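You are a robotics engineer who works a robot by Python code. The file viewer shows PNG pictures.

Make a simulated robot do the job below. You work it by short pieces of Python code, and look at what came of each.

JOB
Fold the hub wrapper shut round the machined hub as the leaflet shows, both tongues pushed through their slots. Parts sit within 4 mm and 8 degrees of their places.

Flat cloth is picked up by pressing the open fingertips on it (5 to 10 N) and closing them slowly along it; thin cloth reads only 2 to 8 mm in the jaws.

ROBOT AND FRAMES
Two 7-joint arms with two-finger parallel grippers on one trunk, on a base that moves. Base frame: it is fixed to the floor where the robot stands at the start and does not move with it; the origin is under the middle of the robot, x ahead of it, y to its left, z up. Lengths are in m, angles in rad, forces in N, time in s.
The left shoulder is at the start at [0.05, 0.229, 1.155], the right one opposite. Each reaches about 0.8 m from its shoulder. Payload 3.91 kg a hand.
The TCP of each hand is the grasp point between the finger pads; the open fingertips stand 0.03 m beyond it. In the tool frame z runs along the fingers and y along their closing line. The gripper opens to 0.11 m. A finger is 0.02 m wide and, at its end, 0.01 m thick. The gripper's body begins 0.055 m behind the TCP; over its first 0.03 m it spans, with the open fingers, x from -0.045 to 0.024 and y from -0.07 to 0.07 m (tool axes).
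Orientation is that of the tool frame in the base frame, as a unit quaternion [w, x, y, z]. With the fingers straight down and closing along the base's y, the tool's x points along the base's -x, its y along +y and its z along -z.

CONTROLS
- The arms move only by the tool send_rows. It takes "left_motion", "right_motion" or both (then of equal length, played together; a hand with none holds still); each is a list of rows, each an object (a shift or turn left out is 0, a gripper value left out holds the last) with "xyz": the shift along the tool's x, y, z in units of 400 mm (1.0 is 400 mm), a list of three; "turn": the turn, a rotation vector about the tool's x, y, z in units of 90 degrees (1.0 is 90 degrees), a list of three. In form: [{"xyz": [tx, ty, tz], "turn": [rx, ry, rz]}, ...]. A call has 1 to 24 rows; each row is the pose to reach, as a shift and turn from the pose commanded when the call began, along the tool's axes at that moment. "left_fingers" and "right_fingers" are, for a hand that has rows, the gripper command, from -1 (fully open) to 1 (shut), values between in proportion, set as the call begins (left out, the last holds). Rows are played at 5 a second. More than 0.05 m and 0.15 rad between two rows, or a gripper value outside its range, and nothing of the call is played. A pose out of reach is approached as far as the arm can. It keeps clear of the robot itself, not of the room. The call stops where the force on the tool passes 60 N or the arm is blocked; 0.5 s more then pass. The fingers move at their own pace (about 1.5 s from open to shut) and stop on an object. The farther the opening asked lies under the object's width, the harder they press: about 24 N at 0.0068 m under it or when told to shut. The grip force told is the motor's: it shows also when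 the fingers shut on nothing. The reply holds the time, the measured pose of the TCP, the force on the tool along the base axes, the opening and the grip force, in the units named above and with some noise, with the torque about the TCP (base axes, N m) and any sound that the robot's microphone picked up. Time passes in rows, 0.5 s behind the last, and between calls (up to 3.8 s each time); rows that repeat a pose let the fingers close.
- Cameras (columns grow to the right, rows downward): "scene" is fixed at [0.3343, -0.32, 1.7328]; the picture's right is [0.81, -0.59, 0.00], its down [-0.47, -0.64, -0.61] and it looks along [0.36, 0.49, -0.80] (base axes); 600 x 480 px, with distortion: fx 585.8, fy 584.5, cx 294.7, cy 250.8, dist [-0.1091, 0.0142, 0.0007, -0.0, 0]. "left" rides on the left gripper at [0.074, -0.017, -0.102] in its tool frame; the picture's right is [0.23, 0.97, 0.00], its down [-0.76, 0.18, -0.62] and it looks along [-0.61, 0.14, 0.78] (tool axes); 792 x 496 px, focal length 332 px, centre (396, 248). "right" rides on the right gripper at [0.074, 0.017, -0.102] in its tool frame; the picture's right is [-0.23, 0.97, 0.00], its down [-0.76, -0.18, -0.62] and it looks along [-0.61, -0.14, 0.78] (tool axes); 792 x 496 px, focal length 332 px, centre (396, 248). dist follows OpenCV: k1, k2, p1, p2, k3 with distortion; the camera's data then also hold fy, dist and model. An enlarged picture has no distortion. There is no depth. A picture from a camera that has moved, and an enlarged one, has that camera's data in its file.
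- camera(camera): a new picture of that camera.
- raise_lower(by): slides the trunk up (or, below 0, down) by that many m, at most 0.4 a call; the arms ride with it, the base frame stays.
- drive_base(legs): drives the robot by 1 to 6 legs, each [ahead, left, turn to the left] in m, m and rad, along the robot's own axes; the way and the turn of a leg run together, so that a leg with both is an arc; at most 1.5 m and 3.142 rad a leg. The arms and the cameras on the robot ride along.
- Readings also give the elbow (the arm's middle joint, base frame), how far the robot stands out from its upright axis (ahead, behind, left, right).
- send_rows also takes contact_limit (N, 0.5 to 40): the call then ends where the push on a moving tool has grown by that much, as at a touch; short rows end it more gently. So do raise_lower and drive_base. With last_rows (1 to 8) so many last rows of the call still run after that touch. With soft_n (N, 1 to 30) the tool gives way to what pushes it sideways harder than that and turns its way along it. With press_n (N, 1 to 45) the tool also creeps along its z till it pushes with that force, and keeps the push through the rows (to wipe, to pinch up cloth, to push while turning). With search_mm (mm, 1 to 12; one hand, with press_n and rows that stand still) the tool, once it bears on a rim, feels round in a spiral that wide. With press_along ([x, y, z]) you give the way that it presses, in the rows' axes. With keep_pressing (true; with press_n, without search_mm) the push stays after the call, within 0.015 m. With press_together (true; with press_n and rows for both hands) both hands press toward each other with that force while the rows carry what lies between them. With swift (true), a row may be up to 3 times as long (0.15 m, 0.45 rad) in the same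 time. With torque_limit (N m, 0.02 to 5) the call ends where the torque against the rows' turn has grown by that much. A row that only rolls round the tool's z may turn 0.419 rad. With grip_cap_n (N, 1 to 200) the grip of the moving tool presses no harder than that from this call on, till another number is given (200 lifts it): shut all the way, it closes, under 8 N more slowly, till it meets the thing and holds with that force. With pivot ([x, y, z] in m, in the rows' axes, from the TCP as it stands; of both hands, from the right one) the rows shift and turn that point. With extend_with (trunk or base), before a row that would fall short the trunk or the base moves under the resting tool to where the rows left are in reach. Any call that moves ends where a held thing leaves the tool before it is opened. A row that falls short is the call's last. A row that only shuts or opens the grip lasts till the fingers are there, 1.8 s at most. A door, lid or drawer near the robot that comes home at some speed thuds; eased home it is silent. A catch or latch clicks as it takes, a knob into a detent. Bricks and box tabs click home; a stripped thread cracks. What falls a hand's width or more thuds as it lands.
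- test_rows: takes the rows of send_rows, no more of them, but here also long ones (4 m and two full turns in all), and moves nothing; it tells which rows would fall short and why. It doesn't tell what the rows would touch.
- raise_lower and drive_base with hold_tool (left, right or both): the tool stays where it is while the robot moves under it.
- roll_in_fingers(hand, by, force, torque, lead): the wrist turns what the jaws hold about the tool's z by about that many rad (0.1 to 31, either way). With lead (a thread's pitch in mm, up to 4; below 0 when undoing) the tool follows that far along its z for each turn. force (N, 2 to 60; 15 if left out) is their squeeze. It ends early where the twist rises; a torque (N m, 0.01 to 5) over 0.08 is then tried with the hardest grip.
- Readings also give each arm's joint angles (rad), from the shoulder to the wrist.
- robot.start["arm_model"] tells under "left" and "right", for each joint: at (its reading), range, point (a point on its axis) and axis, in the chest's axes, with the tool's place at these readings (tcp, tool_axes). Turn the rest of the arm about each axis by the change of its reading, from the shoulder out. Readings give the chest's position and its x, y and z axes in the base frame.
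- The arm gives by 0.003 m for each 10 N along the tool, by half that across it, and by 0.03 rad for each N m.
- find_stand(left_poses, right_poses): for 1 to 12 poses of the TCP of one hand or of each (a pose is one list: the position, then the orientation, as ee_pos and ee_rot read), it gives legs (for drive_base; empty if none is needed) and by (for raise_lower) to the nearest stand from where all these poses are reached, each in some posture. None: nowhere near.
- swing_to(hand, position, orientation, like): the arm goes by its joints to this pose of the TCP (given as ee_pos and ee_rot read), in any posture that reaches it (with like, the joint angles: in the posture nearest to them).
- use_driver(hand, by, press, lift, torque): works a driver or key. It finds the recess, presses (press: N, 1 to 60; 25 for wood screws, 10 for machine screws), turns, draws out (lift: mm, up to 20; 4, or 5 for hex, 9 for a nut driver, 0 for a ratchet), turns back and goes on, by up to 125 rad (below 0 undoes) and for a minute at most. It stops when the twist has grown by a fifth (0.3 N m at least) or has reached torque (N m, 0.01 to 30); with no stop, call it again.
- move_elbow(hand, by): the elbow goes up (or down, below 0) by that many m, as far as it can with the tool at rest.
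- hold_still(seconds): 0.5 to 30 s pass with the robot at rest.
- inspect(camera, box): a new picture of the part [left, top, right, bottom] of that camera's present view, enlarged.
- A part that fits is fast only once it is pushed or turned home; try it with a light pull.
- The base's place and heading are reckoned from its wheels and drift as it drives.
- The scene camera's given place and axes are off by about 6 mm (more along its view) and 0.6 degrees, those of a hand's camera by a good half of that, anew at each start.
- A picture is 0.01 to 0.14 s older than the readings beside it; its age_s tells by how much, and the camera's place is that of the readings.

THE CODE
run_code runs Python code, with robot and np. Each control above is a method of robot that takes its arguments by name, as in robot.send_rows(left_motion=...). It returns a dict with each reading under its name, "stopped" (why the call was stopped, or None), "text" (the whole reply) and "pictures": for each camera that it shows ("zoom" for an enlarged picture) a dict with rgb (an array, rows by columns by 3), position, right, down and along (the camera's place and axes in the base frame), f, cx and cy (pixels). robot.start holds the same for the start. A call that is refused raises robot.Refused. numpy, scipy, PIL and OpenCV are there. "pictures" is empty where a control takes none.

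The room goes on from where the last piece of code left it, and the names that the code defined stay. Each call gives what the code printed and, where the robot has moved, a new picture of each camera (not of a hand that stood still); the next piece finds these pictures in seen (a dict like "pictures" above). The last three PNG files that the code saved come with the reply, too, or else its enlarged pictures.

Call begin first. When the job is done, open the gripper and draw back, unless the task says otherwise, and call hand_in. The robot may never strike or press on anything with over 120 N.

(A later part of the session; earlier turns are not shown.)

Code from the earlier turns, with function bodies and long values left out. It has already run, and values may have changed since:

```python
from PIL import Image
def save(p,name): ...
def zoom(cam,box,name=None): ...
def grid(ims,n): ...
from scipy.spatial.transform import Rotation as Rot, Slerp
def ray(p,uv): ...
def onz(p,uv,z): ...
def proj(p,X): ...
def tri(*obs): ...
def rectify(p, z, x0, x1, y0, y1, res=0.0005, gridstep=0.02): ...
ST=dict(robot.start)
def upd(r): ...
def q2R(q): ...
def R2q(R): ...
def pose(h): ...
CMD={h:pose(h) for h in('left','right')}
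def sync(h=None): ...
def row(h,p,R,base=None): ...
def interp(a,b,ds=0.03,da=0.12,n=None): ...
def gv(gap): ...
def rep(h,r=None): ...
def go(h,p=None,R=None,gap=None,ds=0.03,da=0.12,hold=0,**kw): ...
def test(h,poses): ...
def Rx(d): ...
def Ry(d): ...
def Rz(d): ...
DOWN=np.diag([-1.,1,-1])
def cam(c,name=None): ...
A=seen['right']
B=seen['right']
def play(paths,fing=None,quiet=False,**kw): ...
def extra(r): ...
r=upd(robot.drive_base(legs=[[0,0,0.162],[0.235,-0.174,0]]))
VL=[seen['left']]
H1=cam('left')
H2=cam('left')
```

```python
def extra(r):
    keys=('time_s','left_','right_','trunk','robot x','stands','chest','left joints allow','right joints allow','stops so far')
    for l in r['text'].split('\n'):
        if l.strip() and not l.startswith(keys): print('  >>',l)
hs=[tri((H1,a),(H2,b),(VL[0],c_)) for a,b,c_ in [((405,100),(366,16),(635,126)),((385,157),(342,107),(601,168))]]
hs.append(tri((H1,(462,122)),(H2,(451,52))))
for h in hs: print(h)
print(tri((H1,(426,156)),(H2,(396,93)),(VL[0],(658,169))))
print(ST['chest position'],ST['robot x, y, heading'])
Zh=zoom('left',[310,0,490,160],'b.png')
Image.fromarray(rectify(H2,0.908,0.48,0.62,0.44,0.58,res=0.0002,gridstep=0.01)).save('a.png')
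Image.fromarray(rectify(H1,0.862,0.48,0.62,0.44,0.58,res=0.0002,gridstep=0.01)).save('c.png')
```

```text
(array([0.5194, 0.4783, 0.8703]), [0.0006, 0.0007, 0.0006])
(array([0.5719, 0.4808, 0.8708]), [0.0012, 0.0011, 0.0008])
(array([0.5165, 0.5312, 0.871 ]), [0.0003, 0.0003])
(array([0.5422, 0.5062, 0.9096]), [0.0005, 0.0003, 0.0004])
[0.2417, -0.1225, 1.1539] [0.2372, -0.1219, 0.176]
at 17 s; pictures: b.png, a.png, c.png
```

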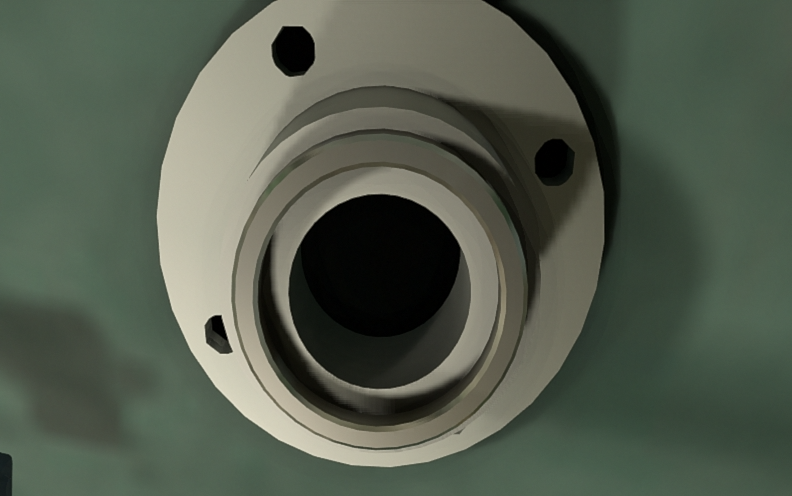

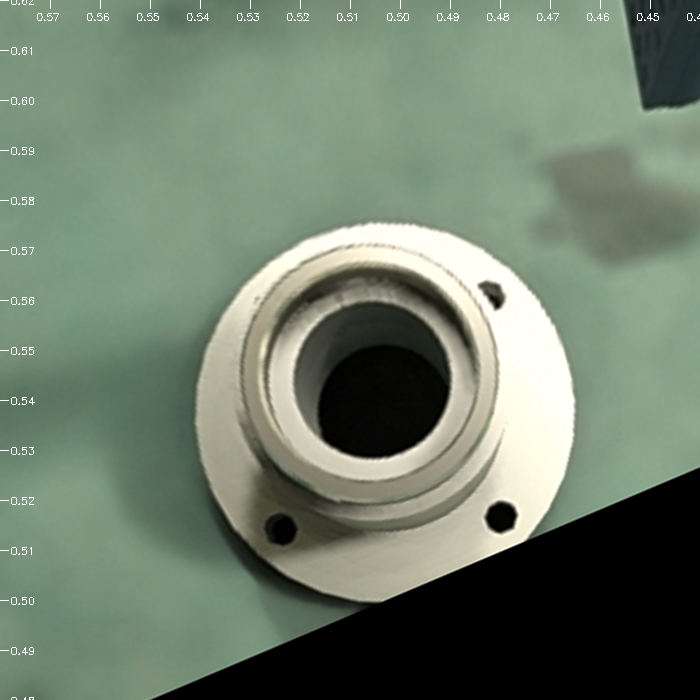

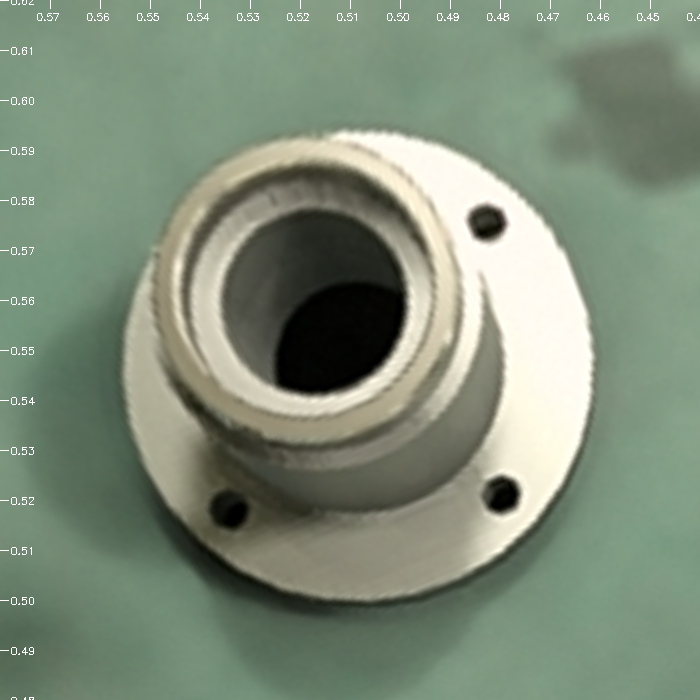

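```python
BC=np.array([0.738,-0.057,0.856]);BY=9.4
def Bp(X,Y,Zz): return BC+Rz(BY)@np.array([X,Y,Zz])/1000
def toB(p): return (np.array(p)-BC)@Rz(BY)*1000
def BR(yaw=0,tx=0,ty=0): # yaw about z first, then tilt about box X, box Y
    return Rz(BY)@Ry(ty)@Rx(tx)@Rz(yaw)@DOWN
def still(s=0.8):
    r=upd(robot.hold_still(seconds=s));return r
def shot(h):
    r=robot.camera(camera=h);p=dict(r['pictures'][h])
    if h!='scene':
        if h+'_ee_pos' in r: upd(r)
        p['tp'],p['tR']=pose(h)
    p['cam']=h
    return p
VR=[]
for pos,o in [((-60,-80,230),(0,0,0)),((0,-40,200),(25,0,10)),((0,-120,200),(60,0,0)),((30,-100,160),(90,0,0)),((-40,-20,150),(0,0,0)),((-20,-60,180),(-25,0,0))]:
    r=go('right',Bp(*pos),BR(*o));still();VR.append(shot('right'));print(ST['right_joint angles'],ST['chest position'])
Image.fromarray(grid([v['rgb'] for v in VR],2)).save('a.png')
print(robot.camera(camera='right').keys())
```

```text
right t 18.4 p [ 0.6907 -0.1464  1.0855] err mm [-1.2 -0.7 -0.5] deg [-0.4  0.2 -0.1] F [0.3, -0.5, -0.1] M [0.0, -0.01, 0.0] gap 0.11 grip 0.1 stop None
[2.26, 0.45, -2.075, 1.726, -0.979, 1.353, -2.082] [0.2417, -0.1225, 1.1542]
right t 20.4 p [ 0.742  -0.0946  1.0558] err mm [-2.5  1.9 -0.2] deg [-0.3 -0.  -0. ] F [-0.1, 0.3, -0.1] M [0.01, -0.02, 0.03] gap 0.11 grip 0.0 stop None
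[1.997, 0.23, -1.976, 1.251, -0.948, 1.546, -2.674] [0.2417, -0.1225, 1.1542]
  >> right hand out of reach, approached as far as the arm can: row 5 (row 5: joint 7 at its end (1 is at the shoulder); short by 0.006 m and 0.052 rad)
right t 22.9 p [ 0.753  -0.1553  1.0565] err mm [0. 0. 0.] deg [0. 0. 0.] F [-0.1, -0.3, 0.4] M [-0.03, 0.01, 0.0] gap 0.11 grip 0.1 stop None
[1.606, 0.469, -1.328, 1.464, -1.531, 1.864, -3.011] [0.2417, -0.1225, 1.1535]
  >> right hand out of reach, approached as far as the arm can: row 1 (row 1: joint 7 at its end (1 is at the shoulder); short by 0.009 m and 0.122 rad)
right t 23.9 p [ 0.753  -0.1548  1.056 ] err mm [0. 0. 0.] deg [0. 0. 0.] F [0.7, 0.8, -0.3] M [-0.05, -0.01, -0.02] gap 0.11 grip 0.0 stop None
[1.606, 0.469, -1.328, 1.466, -1.531, 1.864, -3.011] [0.2417, -0.1225, 1.1535]
right t 26.8 p [ 0.7046 -0.0824  1.007 ] err mm [2.8 0.9 1. ] deg [ 0.  -0.1 -0.2] F [-1.8, -0.4, 0.5] M [-0.04, 0.01, -0.01] gap 0.11 grip 0.1 stop None
[1.58, 0.347, -1.447, 1.59, -1.564, 1.696, -1.888] [0.2417, -0.1225, 1.1534]
right t 28.7 p [ 0.7308 -0.1179  1.0367] err mm [2.7 1.6 0.7] deg [-0.  -0.1 -0.3] F [0.6, 0.3, 0.3] M [-0.02, -0.02, 0.0] gap 0.11 grip 0.1 stop None
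[1.625, 0.426, -1.415, 1.555, -1.527, 1.747, -1.56] [0.2417, -0.1225, 1.1534]
dict_keys(['stopped', 'text', 'taken', 'pictures'])
at 30 s; pictures: scene, right, a.png
```

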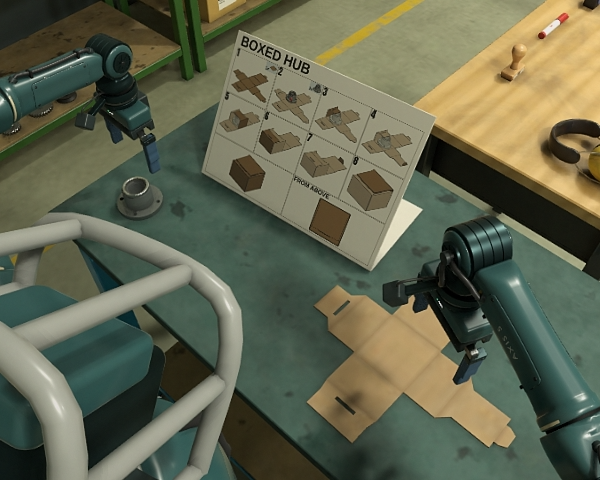

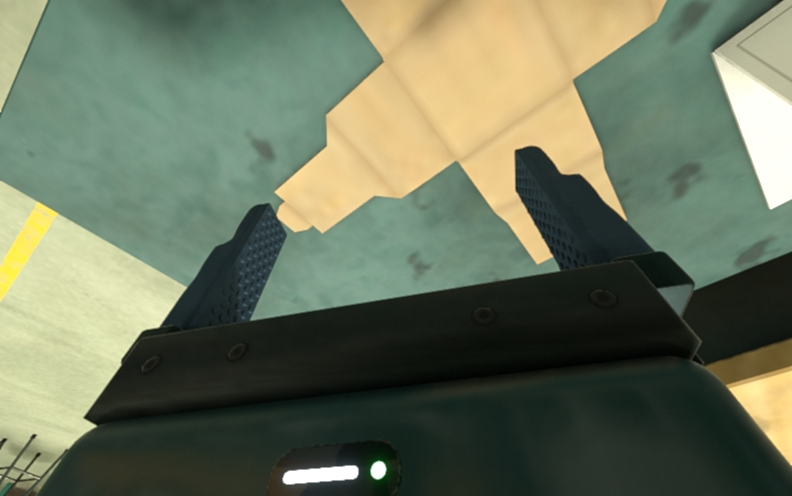

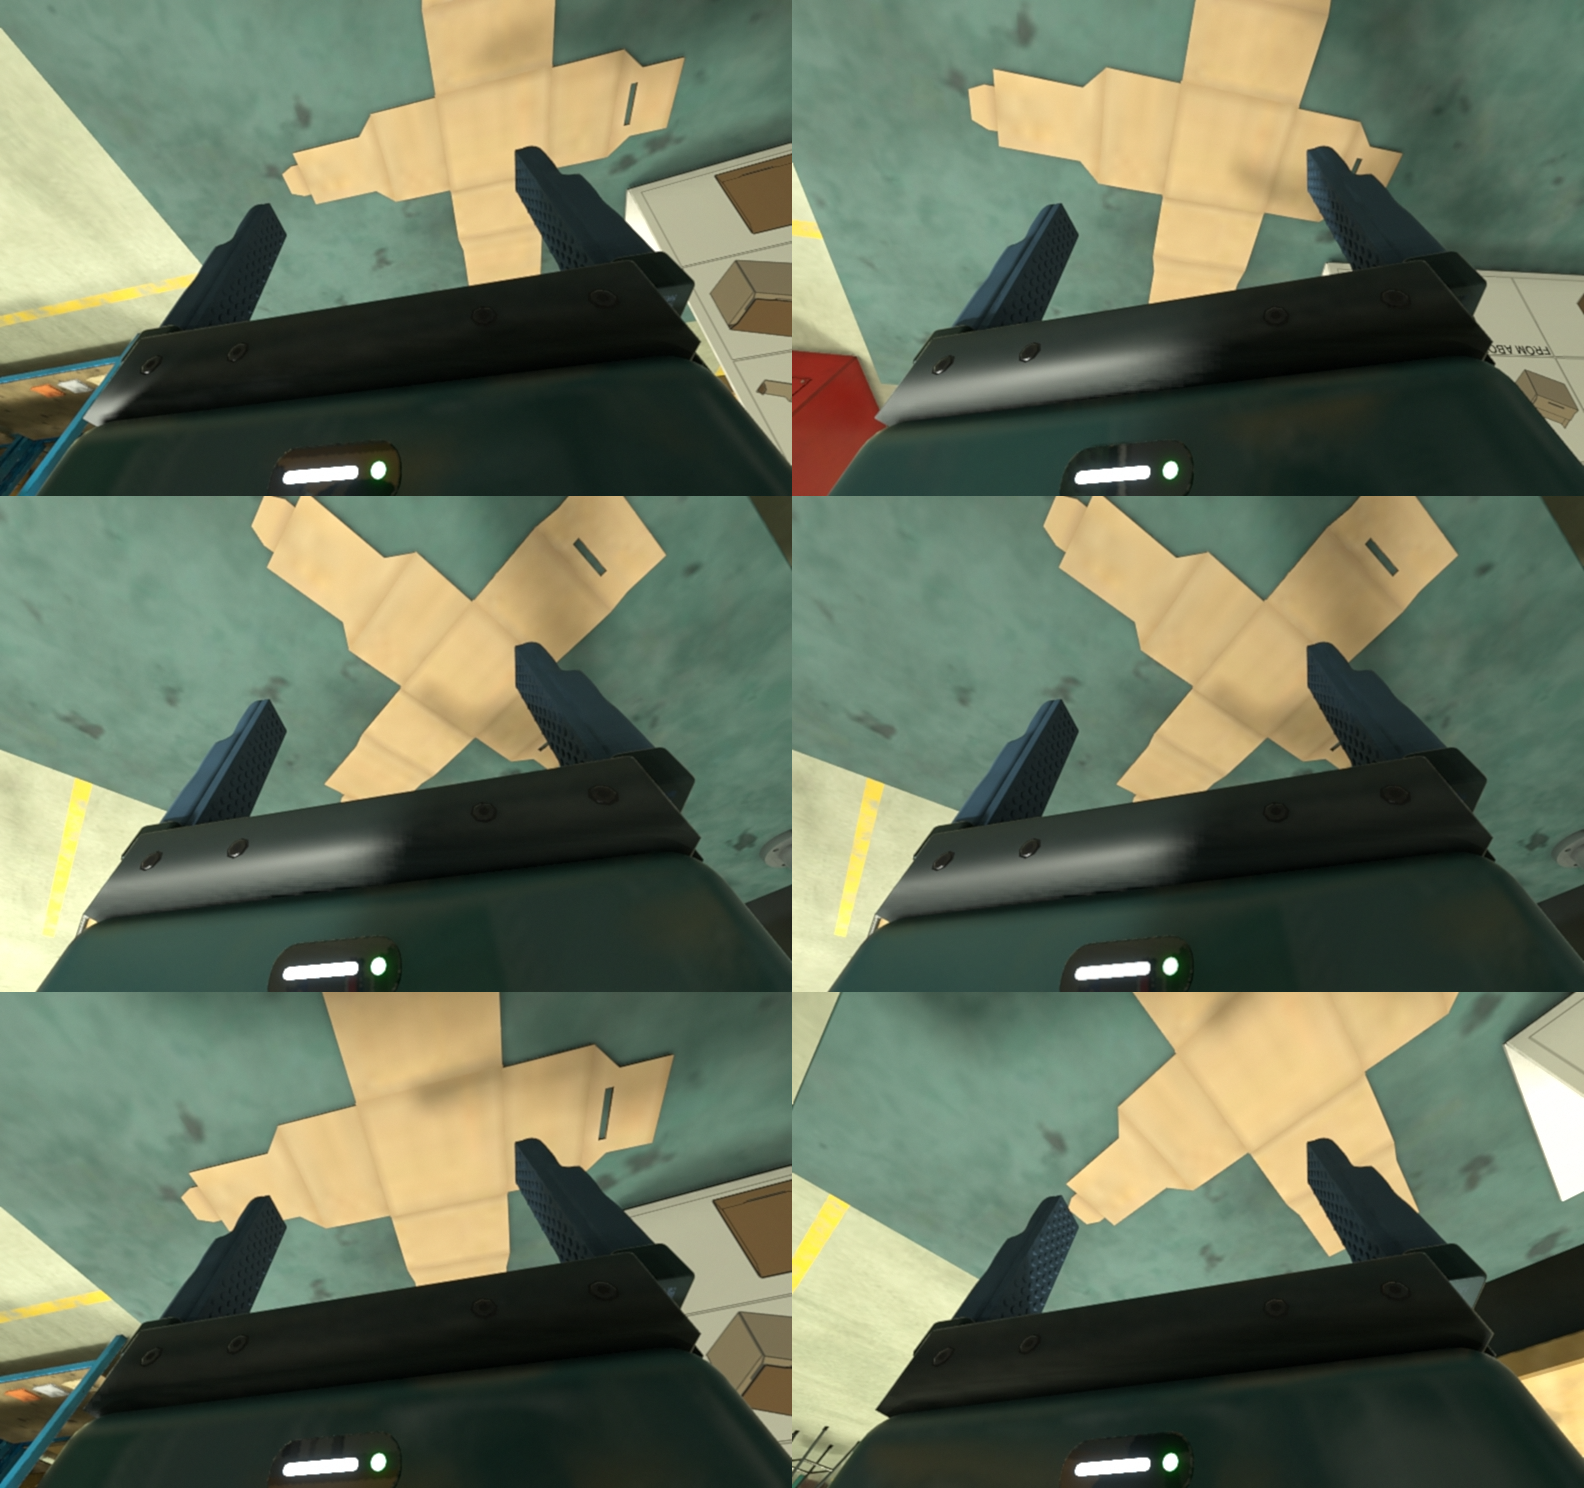

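```python
rep('right')
for pos,o in [((-20,-20,190),(-60,0,0)),((0,-10,170),(-90,0,0)),((10,-30,190),(-135,0,0)),((-20,-40,170),(-180,0,-10)),((0,-80,120),(-90,0,0))]:
    r=go('right',Bp(*pos),BR(*o),quiet=True);still();rep('right');VR.append(shot('right'));print(ST['right_joint angles'],ST['chest position'])
Image.fromarray(grid([v['rgb'] for v in VR[6:]],2)).save('a.png')
go('right',Bp(-100,-300,200),BR(-90))
```

```text
right t 29.5 p [ 0.7312 -0.1181  1.0367] err mm [3.1 1.4 0.7] deg [-0.  -0.1  0.1] F [-0.5, 0.3, 0.1] M [-0.02, -0.06, 0.0] gap 0.11 grip 0.1 stop None
right t 31.9 p [ 0.7239 -0.079   1.0465] err mm [2.4 1.  0.5] deg [-0.2 -0.2  0. ] F [0.8, -0.5, -0.2] M [0.01, -0.01, 0.0] gap 0.11 grip 0.1 stop None
[1.653, 0.305, -1.419, 1.468, -1.511, 1.756, -0.915] [0.2417, -0.1225, 1.1534]
right t 34.2 p [ 0.7411 -0.0673  1.0251] err mm [ 1.5 -0.4 -0.9] deg [-0.2 -0.   0.3] F [0.2, -0.5, 0.2] M [-0.02, -0.01, -0.01] gap 0.11 grip 0.1 stop None
[1.646, 0.26, -1.473, 1.367, -1.524, 1.7, -0.456] [0.2414, -0.1224, 1.1528]
right t 36.8 p [ 0.7557 -0.0846  1.0471] err mm [2.9 0.4 1.1] deg [ 0.  -0.   0.2] F [-1.4, 0.6, 0.0] M [-0.01, 0.02, -0.01] gap 0.11 grip 0.1 stop None
[1.682, 0.291, -1.466, 1.339, -1.496, 1.728, 0.279] [0.2414, -0.1224, 1.1528]
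right t 39.4 p [ 0.7254 -0.1001  1.0256] err mm [ 0.6 -0.4 -0.4] deg [-0.1 -0.   0. ] F [0.1, 0.4, 0.3] M [0.01, -0.04, -0.01] gap 0.11 grip 0.0 stop None
[1.665, 0.422, -1.499, 1.679, -1.642, 1.62, 1.262] [0.2414, -0.1224, 1.1528]
right t 43.3 p [ 0.7533 -0.1361  0.9773] err mm [ 2.2 -0.2  1.3] deg [ 0.1  0.1 -0.2] F [0.0, 0.4, -0.7] M [0.02, 0.02, 0.01] gap 0.11 grip 0.0 stop None
[1.571, 0.469, -1.525, 1.518, -1.573, 1.616, -0.511] [0.2414, -0.1224, 1.1528]
right t 45.6 p [ 0.6877 -0.3709  1.0566] err mm [-0.6 -1.6  0.6] deg [ 0.   0.  -0.1] F [0.3, 0.6, -0.3] M [0.0, -0.01, 0.03] gap 0.11 grip 0.2 stop None
at 46 s; pictures: scene, right, a.png
```

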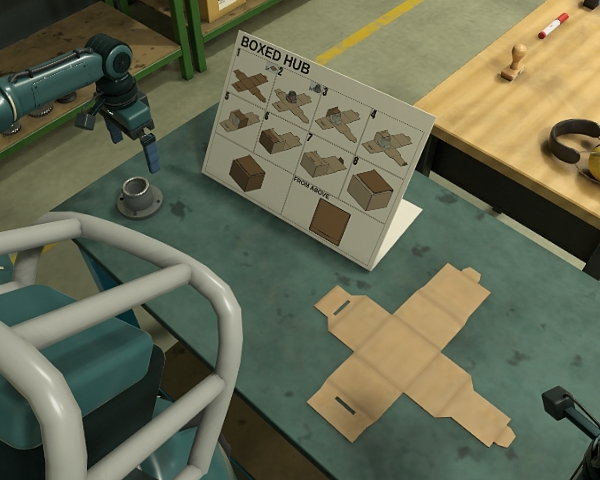

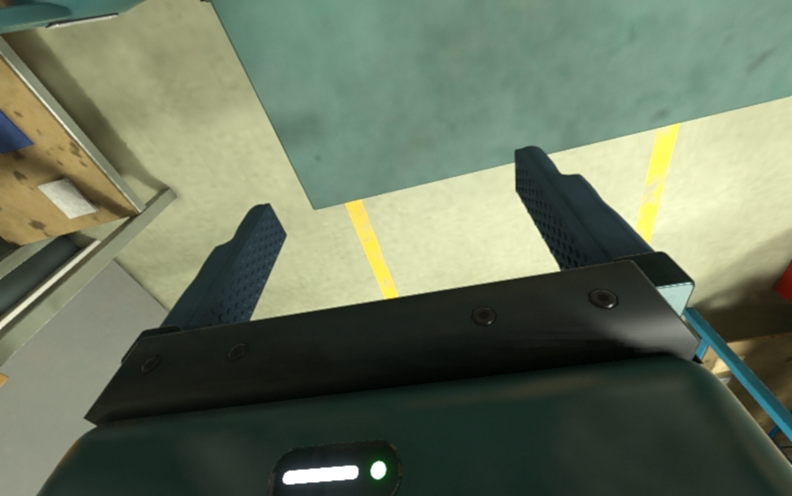

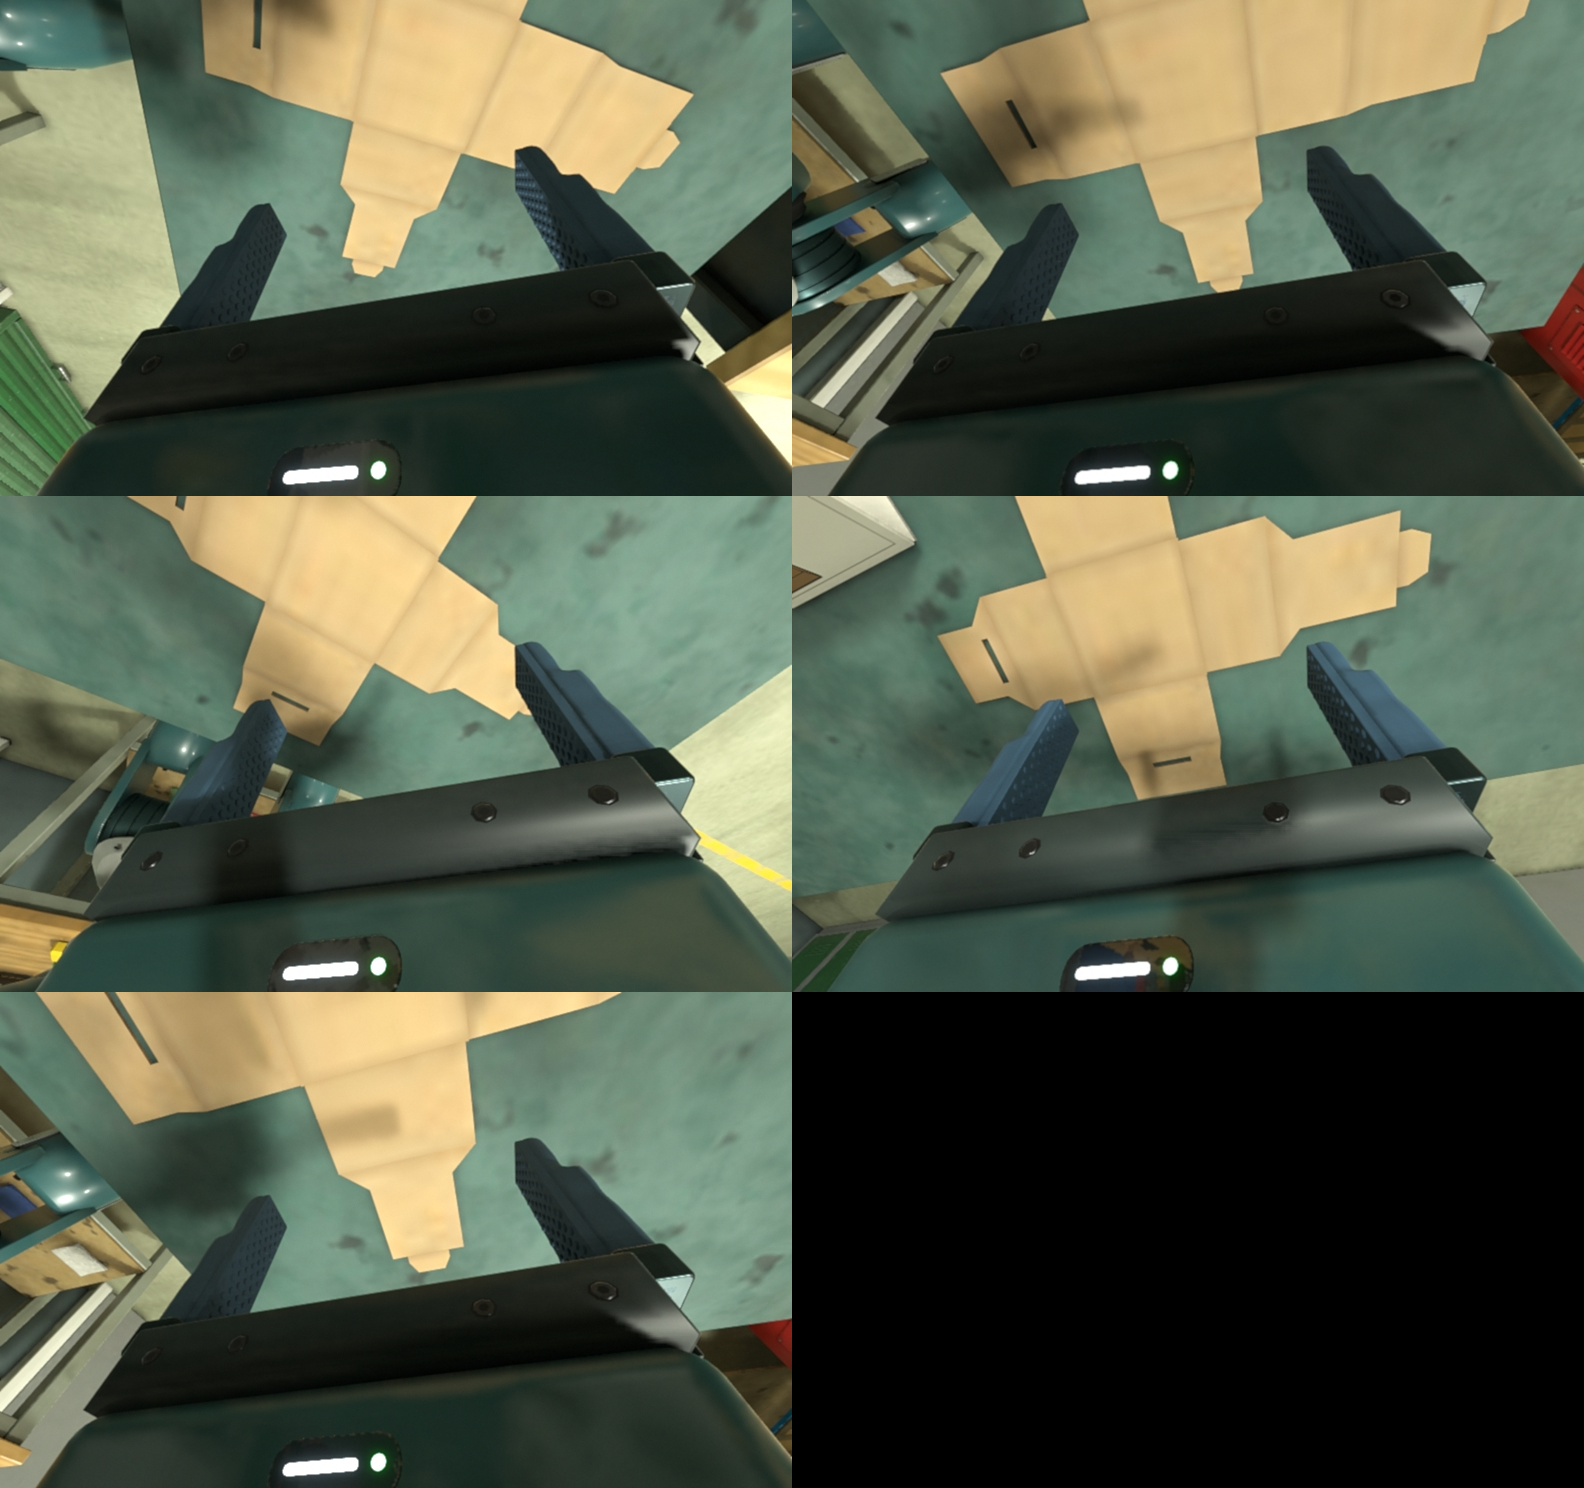

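```python
VL=[]
go('left',Bp(-150,400,220),BR(0),quiet=True)
for pos,o in [((-90,80,220),(0,0,0)),((-30,20,190),(-25,0,10)),((-40,20,140),(0,0,0)),((-20,0,190),(45,0,0)),((-10,0,170),(90,0,0)),((-10,10,190),(135,0,0)),((-20,20,170),(180,0,-10)),((-10,60,120),(90,0,0))]:
    r=go('left',Bp(*pos),BR(*o),quiet=True);still();rep('left');VL.append(shot('left'));print(ST['left_joint angles'],ST['chest position'])
    if r.get('short'): break
Image.fromarray(grid([v['rgb'] for v in VL],2)).save('a.png')
```

```text
>> left hand out of reach, approached as far as the arm can: row 10 (row 10: joint 1, 2 at its end (1 is at the shoulder); short by 0.01 m and 0.0 rad)
left t 51.0 p [0.6221 0.0458 1.0744] err mm [ 0.2  0.  -0.2] deg [0. 0. 0.] F [-0.4, 0.3, 0.1] M [0.01, -0.03, 0.0] gap 0.1098 grip 0.1 stop None
[-1.159, 2.562, 1.447, 1.874, 1.932, -1.569, 1.265] [0.2408, -0.1224, 1.1513]
at 51 s; pictures: scene, left, a.png
```

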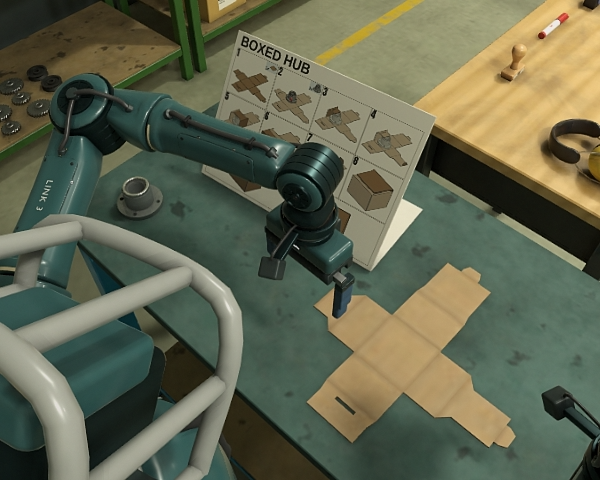

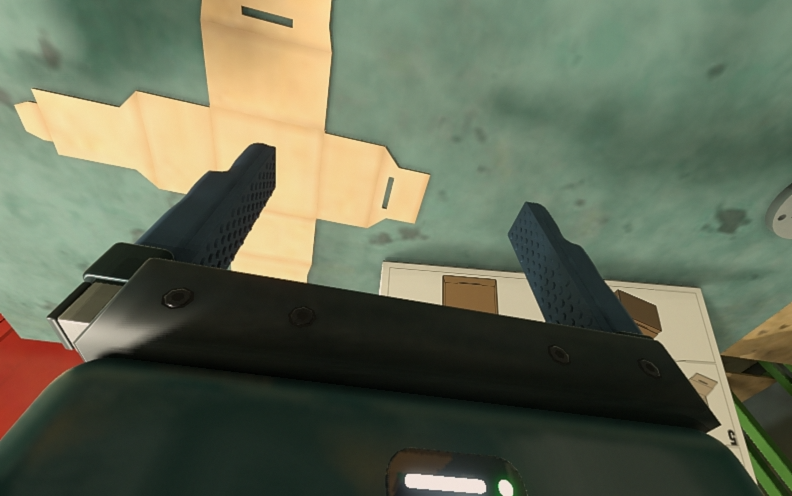

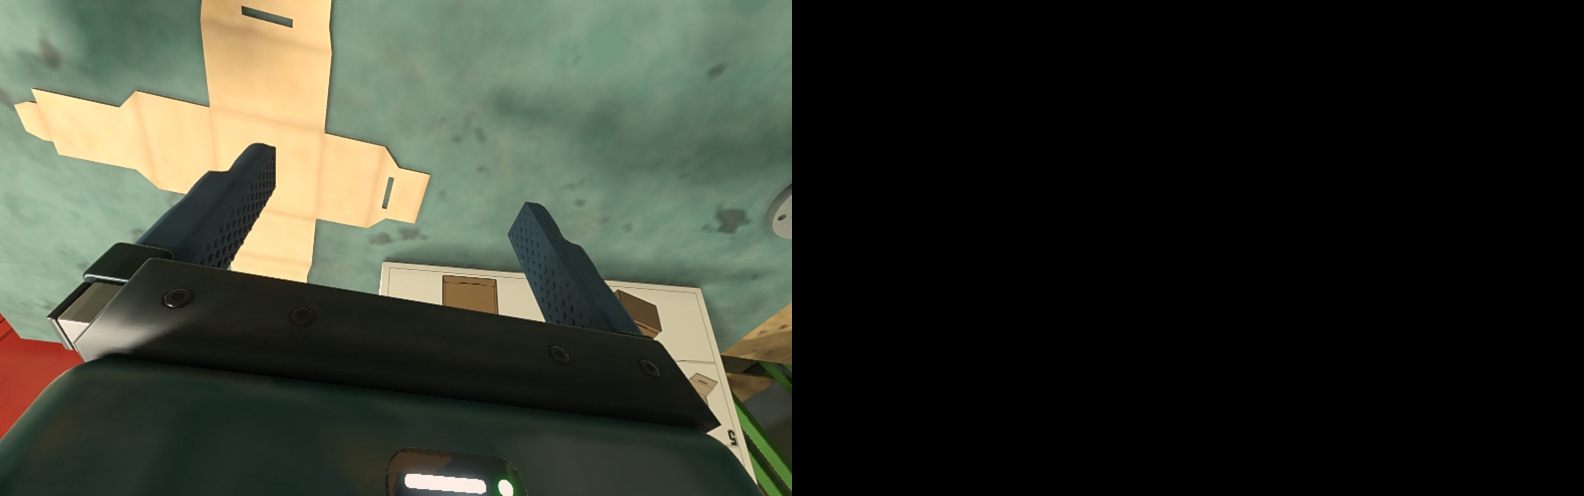

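```python
AM=robot.start['arm_model']
def fk(h,q,full=False):
    m=AM[h];R=np.eye(3);t=np.zeros(3);pts=[];axs=[]
    for i in range(7):
        a=R@np.array(m['axis'][i]);p=R@np.array(m['point'][i])+t;pts.append(p);axs.append(a)
        Ri=Rot.from_rotvec(a/np.linalg.norm(a)*(q[i]-m['at'][i])).as_matrix()
        R=Ri@R;t=Ri@(t-p)+p
    p=R@np.array(m['tcp'])+t;Rt=R@np.array(m['tool_axes']).T
    C=np.array(ST['chest axes']).T;c0=np.array(ST['chest position'])
    if full: return C@p+c0,C@Rt,np.array(pts)@C.T+c0,np.array(axs)@C.T
    return C@p+c0,C@Rt
for h in('left','right'): print(fk(h,ST[h+'_joint angles']),pose(h))
def ik(h,p,R,q0,it=60,center=0.0):
    q=np.array(q0,float);rg=np.array(AM[h]['range']);lo=rg[:,0]+0.02;hi=rg[:,1]-0.02
    for k in range(it):
        pc,Rc,pts,ax=fk(h,q,True)
        e=np.r_[p-pc,0.3*Rot.from_matrix(R@Rc.T).as_rotvec()]
        if np.linalg.norm(e)<2e-4: break
        J=np.vstack([np.cross(ax,pc-pts).T,0.3*ax.T])
        free=np.ones(7,bool)
        for _ in range(3):
            Jf=J*free;dq=Jf.T@np.linalg.solve(Jf@Jf.T+1e-4*np.eye(6),e)
            bad=((q<=lo)&(dq<0))|((q>=hi)&(dq>0))
            if not bad.any(): break
            free&=~bad
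        s=min(1,0.3/max(1e-9,np.abs(dq).max()))
        q=np.clip(q+dq*s,lo,hi)
    return q,np.linalg.norm(e)
for P in [(-150,400,220),(-120,560,200),(-250,450,250)]:
    for q0 in([2.0,0.9,-1.9,1.7,-1.2,1.4,-2.0],[2.0,0.9,-1.9,1.7,1.9,-1.4,1.0],[0,1.7,0.3,1.6,1.8,-1.6,0]):
        q,e=ik('left',Bp(*P),BR(0),q0);print(P,q,round(e,4),toB(fk('left',q,True)[2][3]))
```

```text
(array([0.6217, 0.0461, 1.0741]), array([[-0.9864, -0.1643, -0.0018],
       [-0.1643,  0.9864, -0.0025],
       [ 0.0022, -0.0022, -1.    ]])) (array([0.6221, 0.0458, 1.0744]), array([[-0.9866, -0.1634,  0.0002],
       [-0.1634,  0.9866, -0.002 ],
       [ 0.0002, -0.002 , -1.    ]]))
(array([ 0.6879, -0.3711,  1.0567]), array([[-0.1607,  0.987 , -0.0001],
       [ 0.987 ,  0.1607,  0.0019],
       [ 0.0019,  0.0002, -1.    ]])) (array([ 0.6875, -0.3713,  1.0567]), array([[-0.1607,  0.987 , -0.0015],
       [ 0.987 ,  0.1607,  0.0013],
       [ 0.0015, -0.0013, -1.    ]]))
(-150, 400, 220) [ 2.2399  1.4123 -1.9082  2.0178 -1.3356  1.818  -2.5332] 0.0 [-398.7979  549.7149  332.0246]
(-150, 400, 220) [ 2.2461  1.4119 -1.9148  2.0181  1.8068 -1.817   0.6086] 0.0 [-398.8896  549.6954  332.3203]
(-150, 400, 220) [-0.1439  1.9455  0.3089  2.0182  1.9701 -1.5433  0.5184] 0.0 [-419.7951  532.6589  410.4521]
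(-120, 560, 200) [ 1.6725  1.4859 -1.3828  1.6053 -1.5709  1.8582 -2.982 ] 0.0228 [-410.6829  553.6916  303.6839]
(-120, 560, 200) [ 2.1821  1.4725 -1.9406  1.5315  1.6193 -1.8116  0.0452] 0.0 [-411.6891  553.1421  317.4877]
(-120, 560, 200) [-0.1997  1.8333  0.2316  1.5325  1.8268 -1.6043  0.0137] 0.0002 [-419.922   544.578   374.6429]
(-250, 450, 250) [ 1.457   1.7783 -0.9319  2.1628 -1.2367  1.9871 -2.6872] 0.0001 [-502.4177  552.3165  312.6194]
(-250, 450, 250) [ 1.4568  1.7783 -0.9315  2.1631  1.9052 -1.9871  0.4548] 0.0001 [-502.4118  552.3167  312.6323]
(-250, 450, 250) [-1.1319  1.3715  1.6702  2.1967  1.828  -1.9871  0.4758] 0.0278 [-494.6579  553.5356  279.2918]
at 51 s; pictures: none, as the robot has not moved
```

```python
def swing(h,p,R,like=None):
    kw={} if like is None else {'like':[float(x) for x in like]}
    r=upd(robot.swing_to(hand=h,position=[float(x) for x in p],orientation=R2q(R),**kw));extra(r)
    CMD[h]=(np.array(p),R)
    if r['stopped']: sync(h)
    rep(h);print(ST[h+'_joint angles']);return r
go('left',Bp(-170,450,230),BR(0));print(ST['left_joint angles'])
q,e=ik('left',Bp(-170,450,230),BR(0),[2.2,1.41,-1.9,2.0,1.8,-1.8,0.6]);print(q,e)
q0=np.array(ST['left_joint angles'])
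for t in np.linspace(0,1,6): 
    f=fk('left',q0+(q-q0)*t,True);print(toB(f[0]),toB(f[2][3]))
```

```text
left t 53.9 p [0.4985 0.3559 1.09  ] err mm [ 1.7 -3.3  4. ] deg [-0.2 -0.   0. ] F [-0.3, -1.8, 0.4] M [0.01, -0.02, 0.01] gap 0.1098 grip 0.0 stop None
[-0.618, 1.627, 1.028, 1.963, 1.785, -1.927, 0.466]
[ 2.2729  1.5317 -1.8594  1.9679  1.7635 -1.9393  0.4595] 5.7821409487360965e-05
[-168.8133  447.0245  233.4853] [-427.4329  555.3666  314.6764]
[-175.2795  455.9181  232.0357] [-437.0616  556.1952  312.0252]
[-177.6767  458.2183  227.7352] [-440.4108  556.6981  305.3621]
[-175.6977  455.0364  224.5462] [-437.2809  556.7185  300.4301]
[-171.9296  450.6105  225.2573] [-431.405   556.3373  301.3361]
[-170.0326  449.9607  230.0269] [-428.3287  555.8244  308.3853]
at 54 s; pictures: scene, left
```

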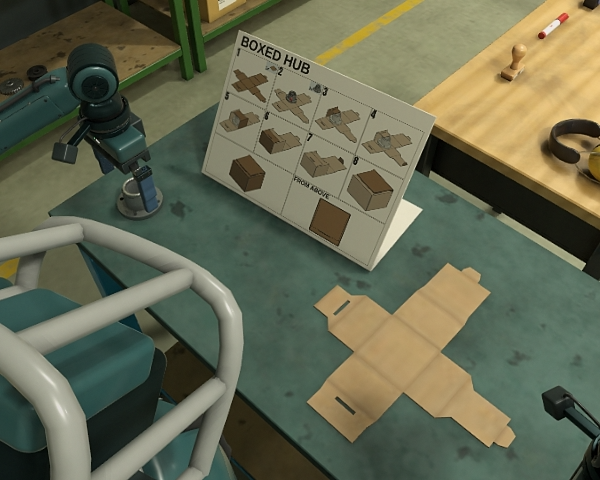

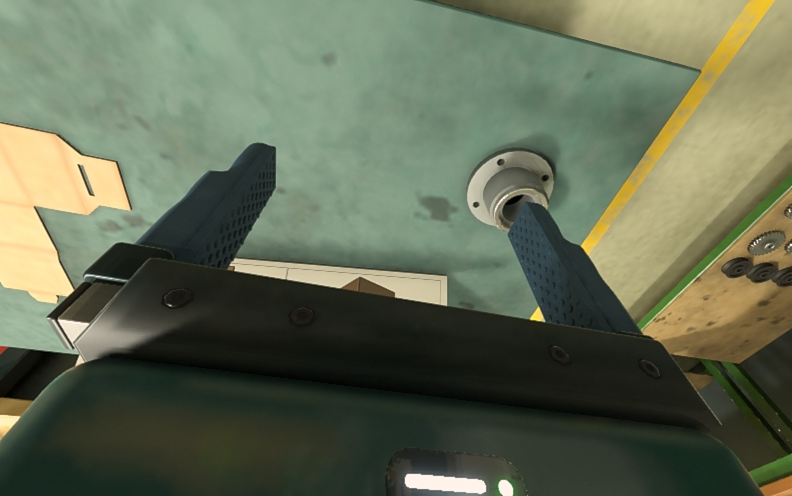

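```python
swing('left',Bp(-170,450,230),BR(0),q)
for pos,o in [((-90,80,220),(0,0,0)),((-30,20,190),(-25,0,10)),((-40,20,140),(0,0,0)),((-20,0,190),(45,0,0)),((-10,0,170),(80,0,0)),((-10,-10,190),(-60,0,0)),((-10,-20,150),(-90,0,0)),((-10,0,190),(-135,0,0)),((-20,20,170),(-180,0,-10))]:
    if o[0]==-60: go('left',Bp(-20,0,190),BR(0),quiet=True)
    r=go('left',Bp(*pos),BR(*o),quiet=True);still();rep('left');VL.append(shot('left'));print(ST['left_joint angles'],ST['chest position'])
    if r.get('short'): break
Image.fromarray(grid([v['rgb'][::2,::2] for v in VL],3)).save('a.png')
```

```text
left t 59.5 p [0.4969 0.3594 1.0853] err mm [ 0.1  0.2 -0.7] deg [-0.1  0.2 -0.1] F [0.7, -0.8, 0.1] M [-0.01, 0.01, 0.01] gap 0.1098 grip 0.2 stop None
[-0.627, 1.616, 1.035, 1.962, 1.773, -1.934, 0.452]
  >> left hand out of reach, approached as far as the arm can: row 12 (row 12: joint 1, 2 at its end (1 is at the shoulder); short by 0.013 m and 0.0 rad)
left t 63.2 p [0.6214 0.0457 1.0775] err mm [0.4 0.3 0.1] deg [-0.  -0.  -0.1] F [0.0, -0.3, -0.8] M [0.0, 0.0, 0.0] gap 0.1098 grip 0.1 stop None
[-1.154, 2.56, 1.464, 1.869, 1.941, -1.588, 1.262] [0.2414, -0.1225, 1.1467]
at 63 s; pictures: scene, left, a.png
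```

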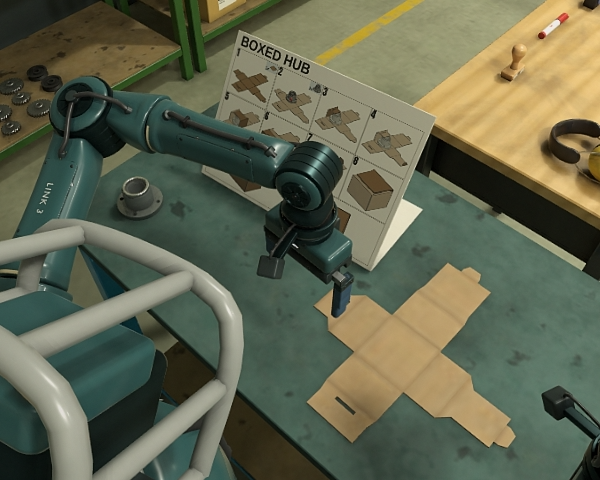

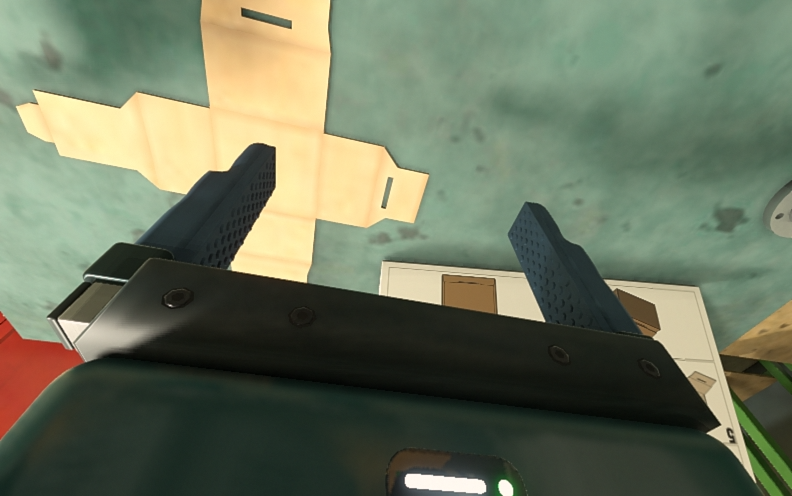

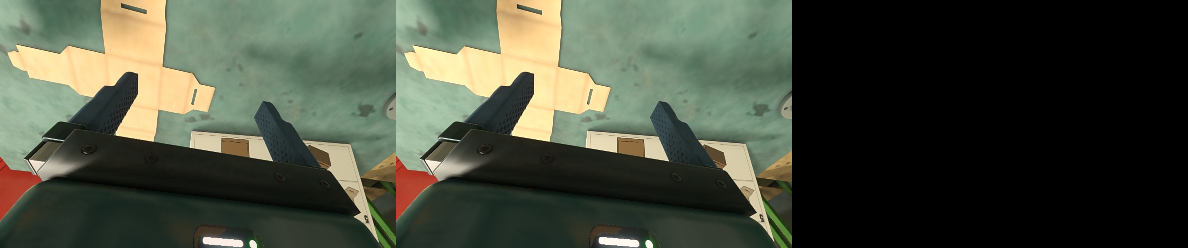

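```python
go('left',Bp(-170,430,220),BR(0));print(ST['left_joint angles'])
tp=Bp(-170,330,230)
q,e=ik('left',tp,BR(0),[1.9,1.1,-1.7,2.0,1.8,-1.8,0.6]);print(q,e)
q0=np.array(ST['left_joint angles'])
for t in np.linspace(0,1,6): 
    f=fk('left',q0+(q-q0)*t,True);print(toB(f[0]),toB(f[2][3]))
r=swing('left',tp,BR(0),q);print(r['text'])
```

```text
left t 65.9 p [0.4979 0.3431 1.0752] err mm [-2.2  3.6 -0.8] deg [-0.1 -0.4 -0.1] F [0.7, -0.1, 0.1] M [0.05, 0.0, 0.01] gap 0.1098 grip 0.0 stop None
[-0.689, 1.614, 1.07, 2.019, 1.773, -1.89, 0.506]
[ 2.0348  1.3114 -1.6129  2.1643  1.9045 -1.8367  0.8868] 3.8166265247686624e-07
[-170.239   434.3092  218.9529] [-428.2585  554.9548  309.1014]
[-179.0516  427.5994  210.7185] [-437.603   556.0505  293.6215]
[-177.2039  403.0107  203.2207] [-427.4879  555.067   276.8921]
[-170.3748  368.8775  204.4448] [-402.3445  551.8508  274.2664]
[-166.6907  339.8604  214.6336] [-376.2475  546.8688  294.4814]
[-170.0004  330.      230.    ] [-366.4595  541.0426  334.8316]
left t 71.3 p [0.5164 0.2406 1.086 ] err mm [ 0.  -0.2  0. ] deg [ 0.  -0.2 -0.1] F [0.0, -0.2, 0.0] M [0.0, 0.01, 0.01] gap 0.1098 grip 0.0 stop None
[-1.168, 1.831, 1.606, 2.161, 1.901, -1.859, 0.89]
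time_s: 71.3
left_ee_pos: [0.5164, 0.2406, 1.086]
left_ee_rot: [0.002, -0.081, 0.997, 0.0]
left_force: [0.0, -0.2, 0.0]
left_moment: [0.0, 0.01, 0.01]
left_finger_gap: 0.1098
left_grip_force: 0.0
left_joint angles: [-1.168, 1.831, 1.606, 2.161, 1.901, -1.859, 0.89]
left_elbow: [0.2875, 0.4155, 1.1828]
right_ee_pos: [0.6892, -0.3722, 1.0561]
right_ee_rot: [0.0, 0.648, 0.762, -0.001]
right_force: [-0.3, 0.1, -0.5]
right_moment: [-0.01, -0.01, 0.0]
right_finger_gap: 0.11
right_grip_force: 0.1
right_joint angles: [1.799, 1.206, -1.504, 1.955, -1.384, 1.799, -0.785]
right_elbow: [0.5017, -0.5965, 1.1742]
trunk travel left (down, up): [-0.367, 0.136]
robot x, y, heading: [0.2372, -0.1219, 0.176]
stands out: [0.468, 0.295, 0.586, 0.575]
chest position: [0.2411, -0.1228, 1.1441]
chest axes: [[0.9851, 0.1719, -0.0001], [-0.1719, 0.9851, 0.0], [0.0001, 0.0, 1.0]]
stops so far: 1
at 71 s; pictures: scene, left
```

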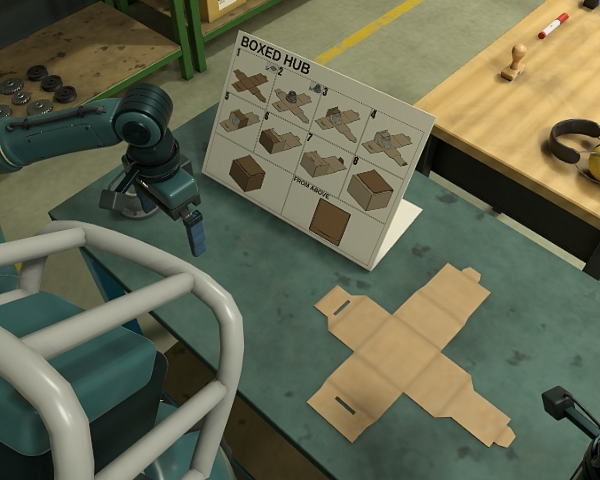

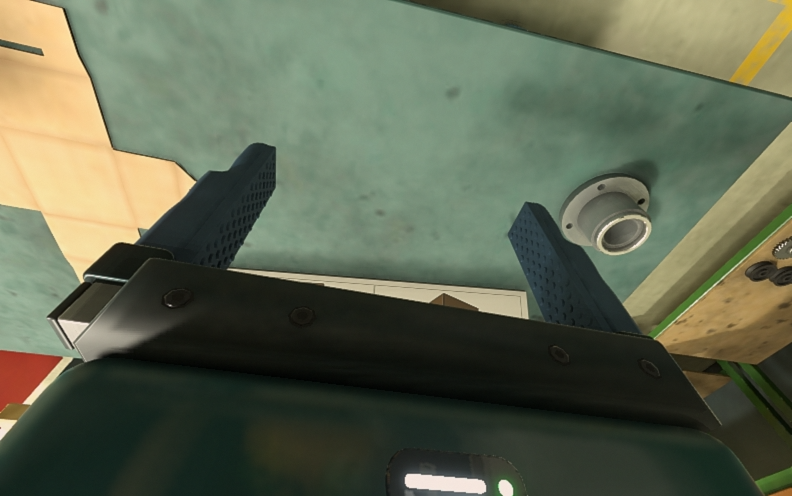

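```python
go('left',Bp(-130,440,190),BR(0,0,-30));print(ST['left_joint angles'],toB(ST['left_elbow']))
r=upd(robot.move_elbow(hand='left',by=-0.15));extra(r);rep('left');print(ST['left_joint angles'],toB(ST['left_elbow']))
```

```text
left t 72.7 p [0.5376 0.3541 1.044 ] err mm [-0.3 -1.8 -2. ] deg [ 0.  -0.1 -0.2] F [-0.5, 0.3, -0.7] M [0.04, -0.04, 0.01] gap 0.1098 grip 0.1 stop None
[-0.925, 1.368, 1.25, 2.227, 1.433, -1.424, 0.457] [-484.8884  553.0207  256.    ]
left t 74.8 p [0.5368 0.3541 1.0438] err mm [-1.1 -1.8 -2.2] deg [0.1 0.1 0. ] F [-0.5, 0.3, -0.6] M [0.03, 0.0, 0.02] gap 0.1098 grip 0.0 stop None
[0.209, 0.915, 0.497, 2.229, 1.112, -2.009, 0.278] [-399.9152  496.8887  115.9   ]
at 75 s; pictures: scene, left
```

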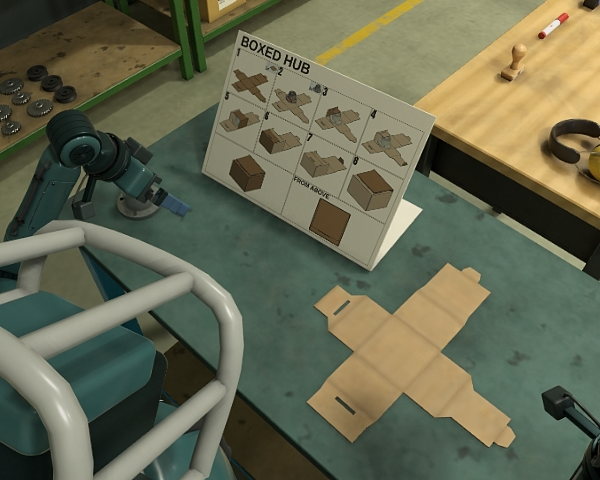

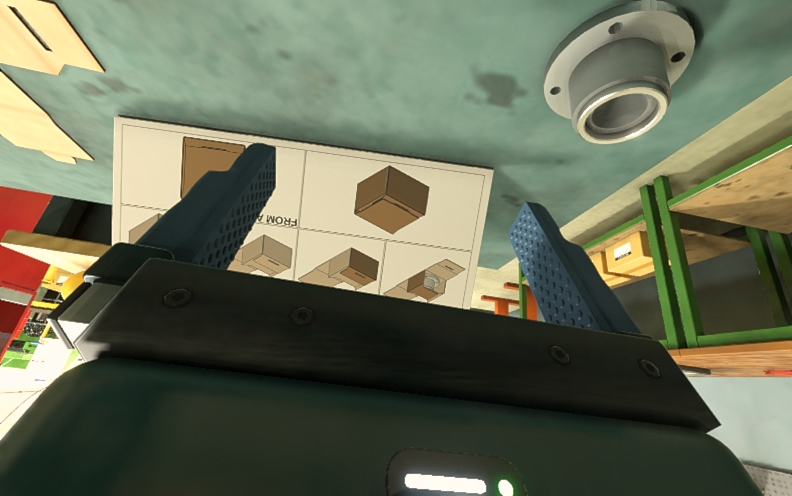

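```python
go('left',Bp(-80,150,200),BR(0,0,-30));print(ST['left_joint angles'],toB(ST['left_elbow']))
VL=VL[:1]
for pos,o in [((-60,40,190),(0,0,-10)),((-30,20,190),(-25,0,10)),((-40,20,140),(0,0,0)),((-20,0,190),(45,0,0)),((-10,0,170),(75,0,0)),((-10,-10,190),(-60,0,0)),((-10,-20,150),(-90,0,0)),((-10,0,190),(-135,0,0)),((-20,20,170),(-180,0,-10))]:
    if o[0]==-60: go('left',Bp(-20,0,190),BR(0),quiet=True)
    r=go('left',Bp(*pos),BR(*o),quiet=True);still();rep('left');VL.append(shot('left'));print(ST['left_joint angles'],ST['chest position'])
    if r.get('short'): break
Image.fromarray(grid([v['rgb'][::2,::2] for v in VL],3)).save('a.png')
```

```text
left t 77.3 p [0.6358 0.0766 1.0552] err mm [ 1.2 -1.3 -0.8] deg [0.2 0.1 0. ] F [-0.1, 0.7, 0.5] M [-0.02, 0.03, -0.04] gap 0.1098 grip 0.0 stop None
[1.482, 0.7, -1.187, 2.229, 1.18, -1.81, 1.381] [-206.8399  431.8816  274.5   ]
left t 79.4 p [ 0.6733 -0.0277  1.0456] err mm [ 1.  -0.4 -0.4] deg [ 0.1  0.1 -0.1] F [0.3, 0.0, 0.3] M [-0.01, -0.01, -0.03] gap 0.1098 grip 0.1 stop None
[1.648, 0.321, -1.379, 1.737, 1.504, -1.745, 1.391] [0.2409, -0.1225, 1.1435]
left t 81.6 p [ 0.7046 -0.0426  1.0451] err mm [-0.5 -0.4 -0.9] deg [-0.3  0.   0. ] F [-0.1, -0.2, -0.2] M [0.04, 0.02, 0.03] gap 0.1098 grip 0.0 stop None
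[1.677, 0.152, -1.435, 1.258, 1.789, -1.82, 0.705] [0.2413, -0.1238, 1.1417]
left t 83.7 p [ 0.6961 -0.0435  0.9966] err mm [0.8 0.3 0.6] deg [-0.   0.1 -0.2] F [0.2, 0.2, -0.7] M [0.0, -0.03, -0.03] gap 0.1098 grip 0.1 stop None
[1.625, 0.232, -1.52, 1.504, 1.621, -1.637, 1.264] [0.2409, -0.1224, 1.1476]
left t 86.2 p [ 0.7171 -0.0591  1.0461] err mm [-1.2  1.2  0.1] deg [-0.   0.3  0. ] F [-0.2, 1.0, -0.9] M [-0.03, -0.04, -0.04] gap 0.1098 grip 0.1 stop None
[1.723, 0.136, -1.492, 1.325, 1.696, -1.703, 1.981] [0.2403, -0.1228, 1.1449]
left t 88.3 p [ 0.7291 -0.0582  1.0266] err mm [1.  0.4 0.6] deg [-0.2  0.2  0. ] F [0.3, -0.1, -0.4] M [-0.01, 0.01, 0.01] gap 0.1098 grip 0.1 stop None
[1.707, 0.122, -1.538, 1.285, 1.691, -1.656, 2.47] [0.2403, -0.1228, 1.145]
left t 93.9 p [ 0.7291 -0.0681  1.0462] err mm [-0.7  0.4  0.2] deg [-0.1  0.3  0. ] F [0.8, 0.6, -0.1] M [0.0, -0.01, 0.01] gap 0.1098 grip 0.2 stop None
[1.672, 0.079, -1.428, 1.241, 1.621, -1.749, 0.119] [0.2417, -0.1227, 1.1493]
left t 96.1 p [ 0.7309 -0.0786  1.0056] err mm [-0.5 -0.2 -0.4] deg [-0.2  0.1  0.1] F [-0.9, 0.2, 0.4] M [0.0, 0.0, 0.03] gap 0.1098 grip 0.0 stop None
[1.593, 0.063, -1.45, 1.251, 1.557, -1.691, -0.389] [0.2417, -0.1227, 1.1493]
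left t 98.8 p [ 0.7272 -0.0587  1.0454] err mm [-0.9 -0.1 -0.6] deg [-0.2  0.2 -0. ] F [-0.3, -0.2, -0.6] M [-0.02, 0.02, 0.02] gap 0.1098 grip 0.0 stop None
[1.648, 0.113, -1.4, 1.281, 1.595, -1.761, -1.19] [0.2417, -0.1221, 1.1501]
left t 101.3 p [ 0.7177 -0.0405  1.0244] err mm [ 2.7  0.  -1.6] deg [ 0.1 -0.1  0.3] F [-0.6, 0.3, 0.5] M [0.0, 0.01, 0.0] gap 0.1098 grip 0.0 stop None
[1.632, 0.237, -1.454, 1.552, 1.456, -1.655, -1.845] [0.2417, -0.1221, 1.1506]
at 101 s; pictures: scene, left, a.png
```

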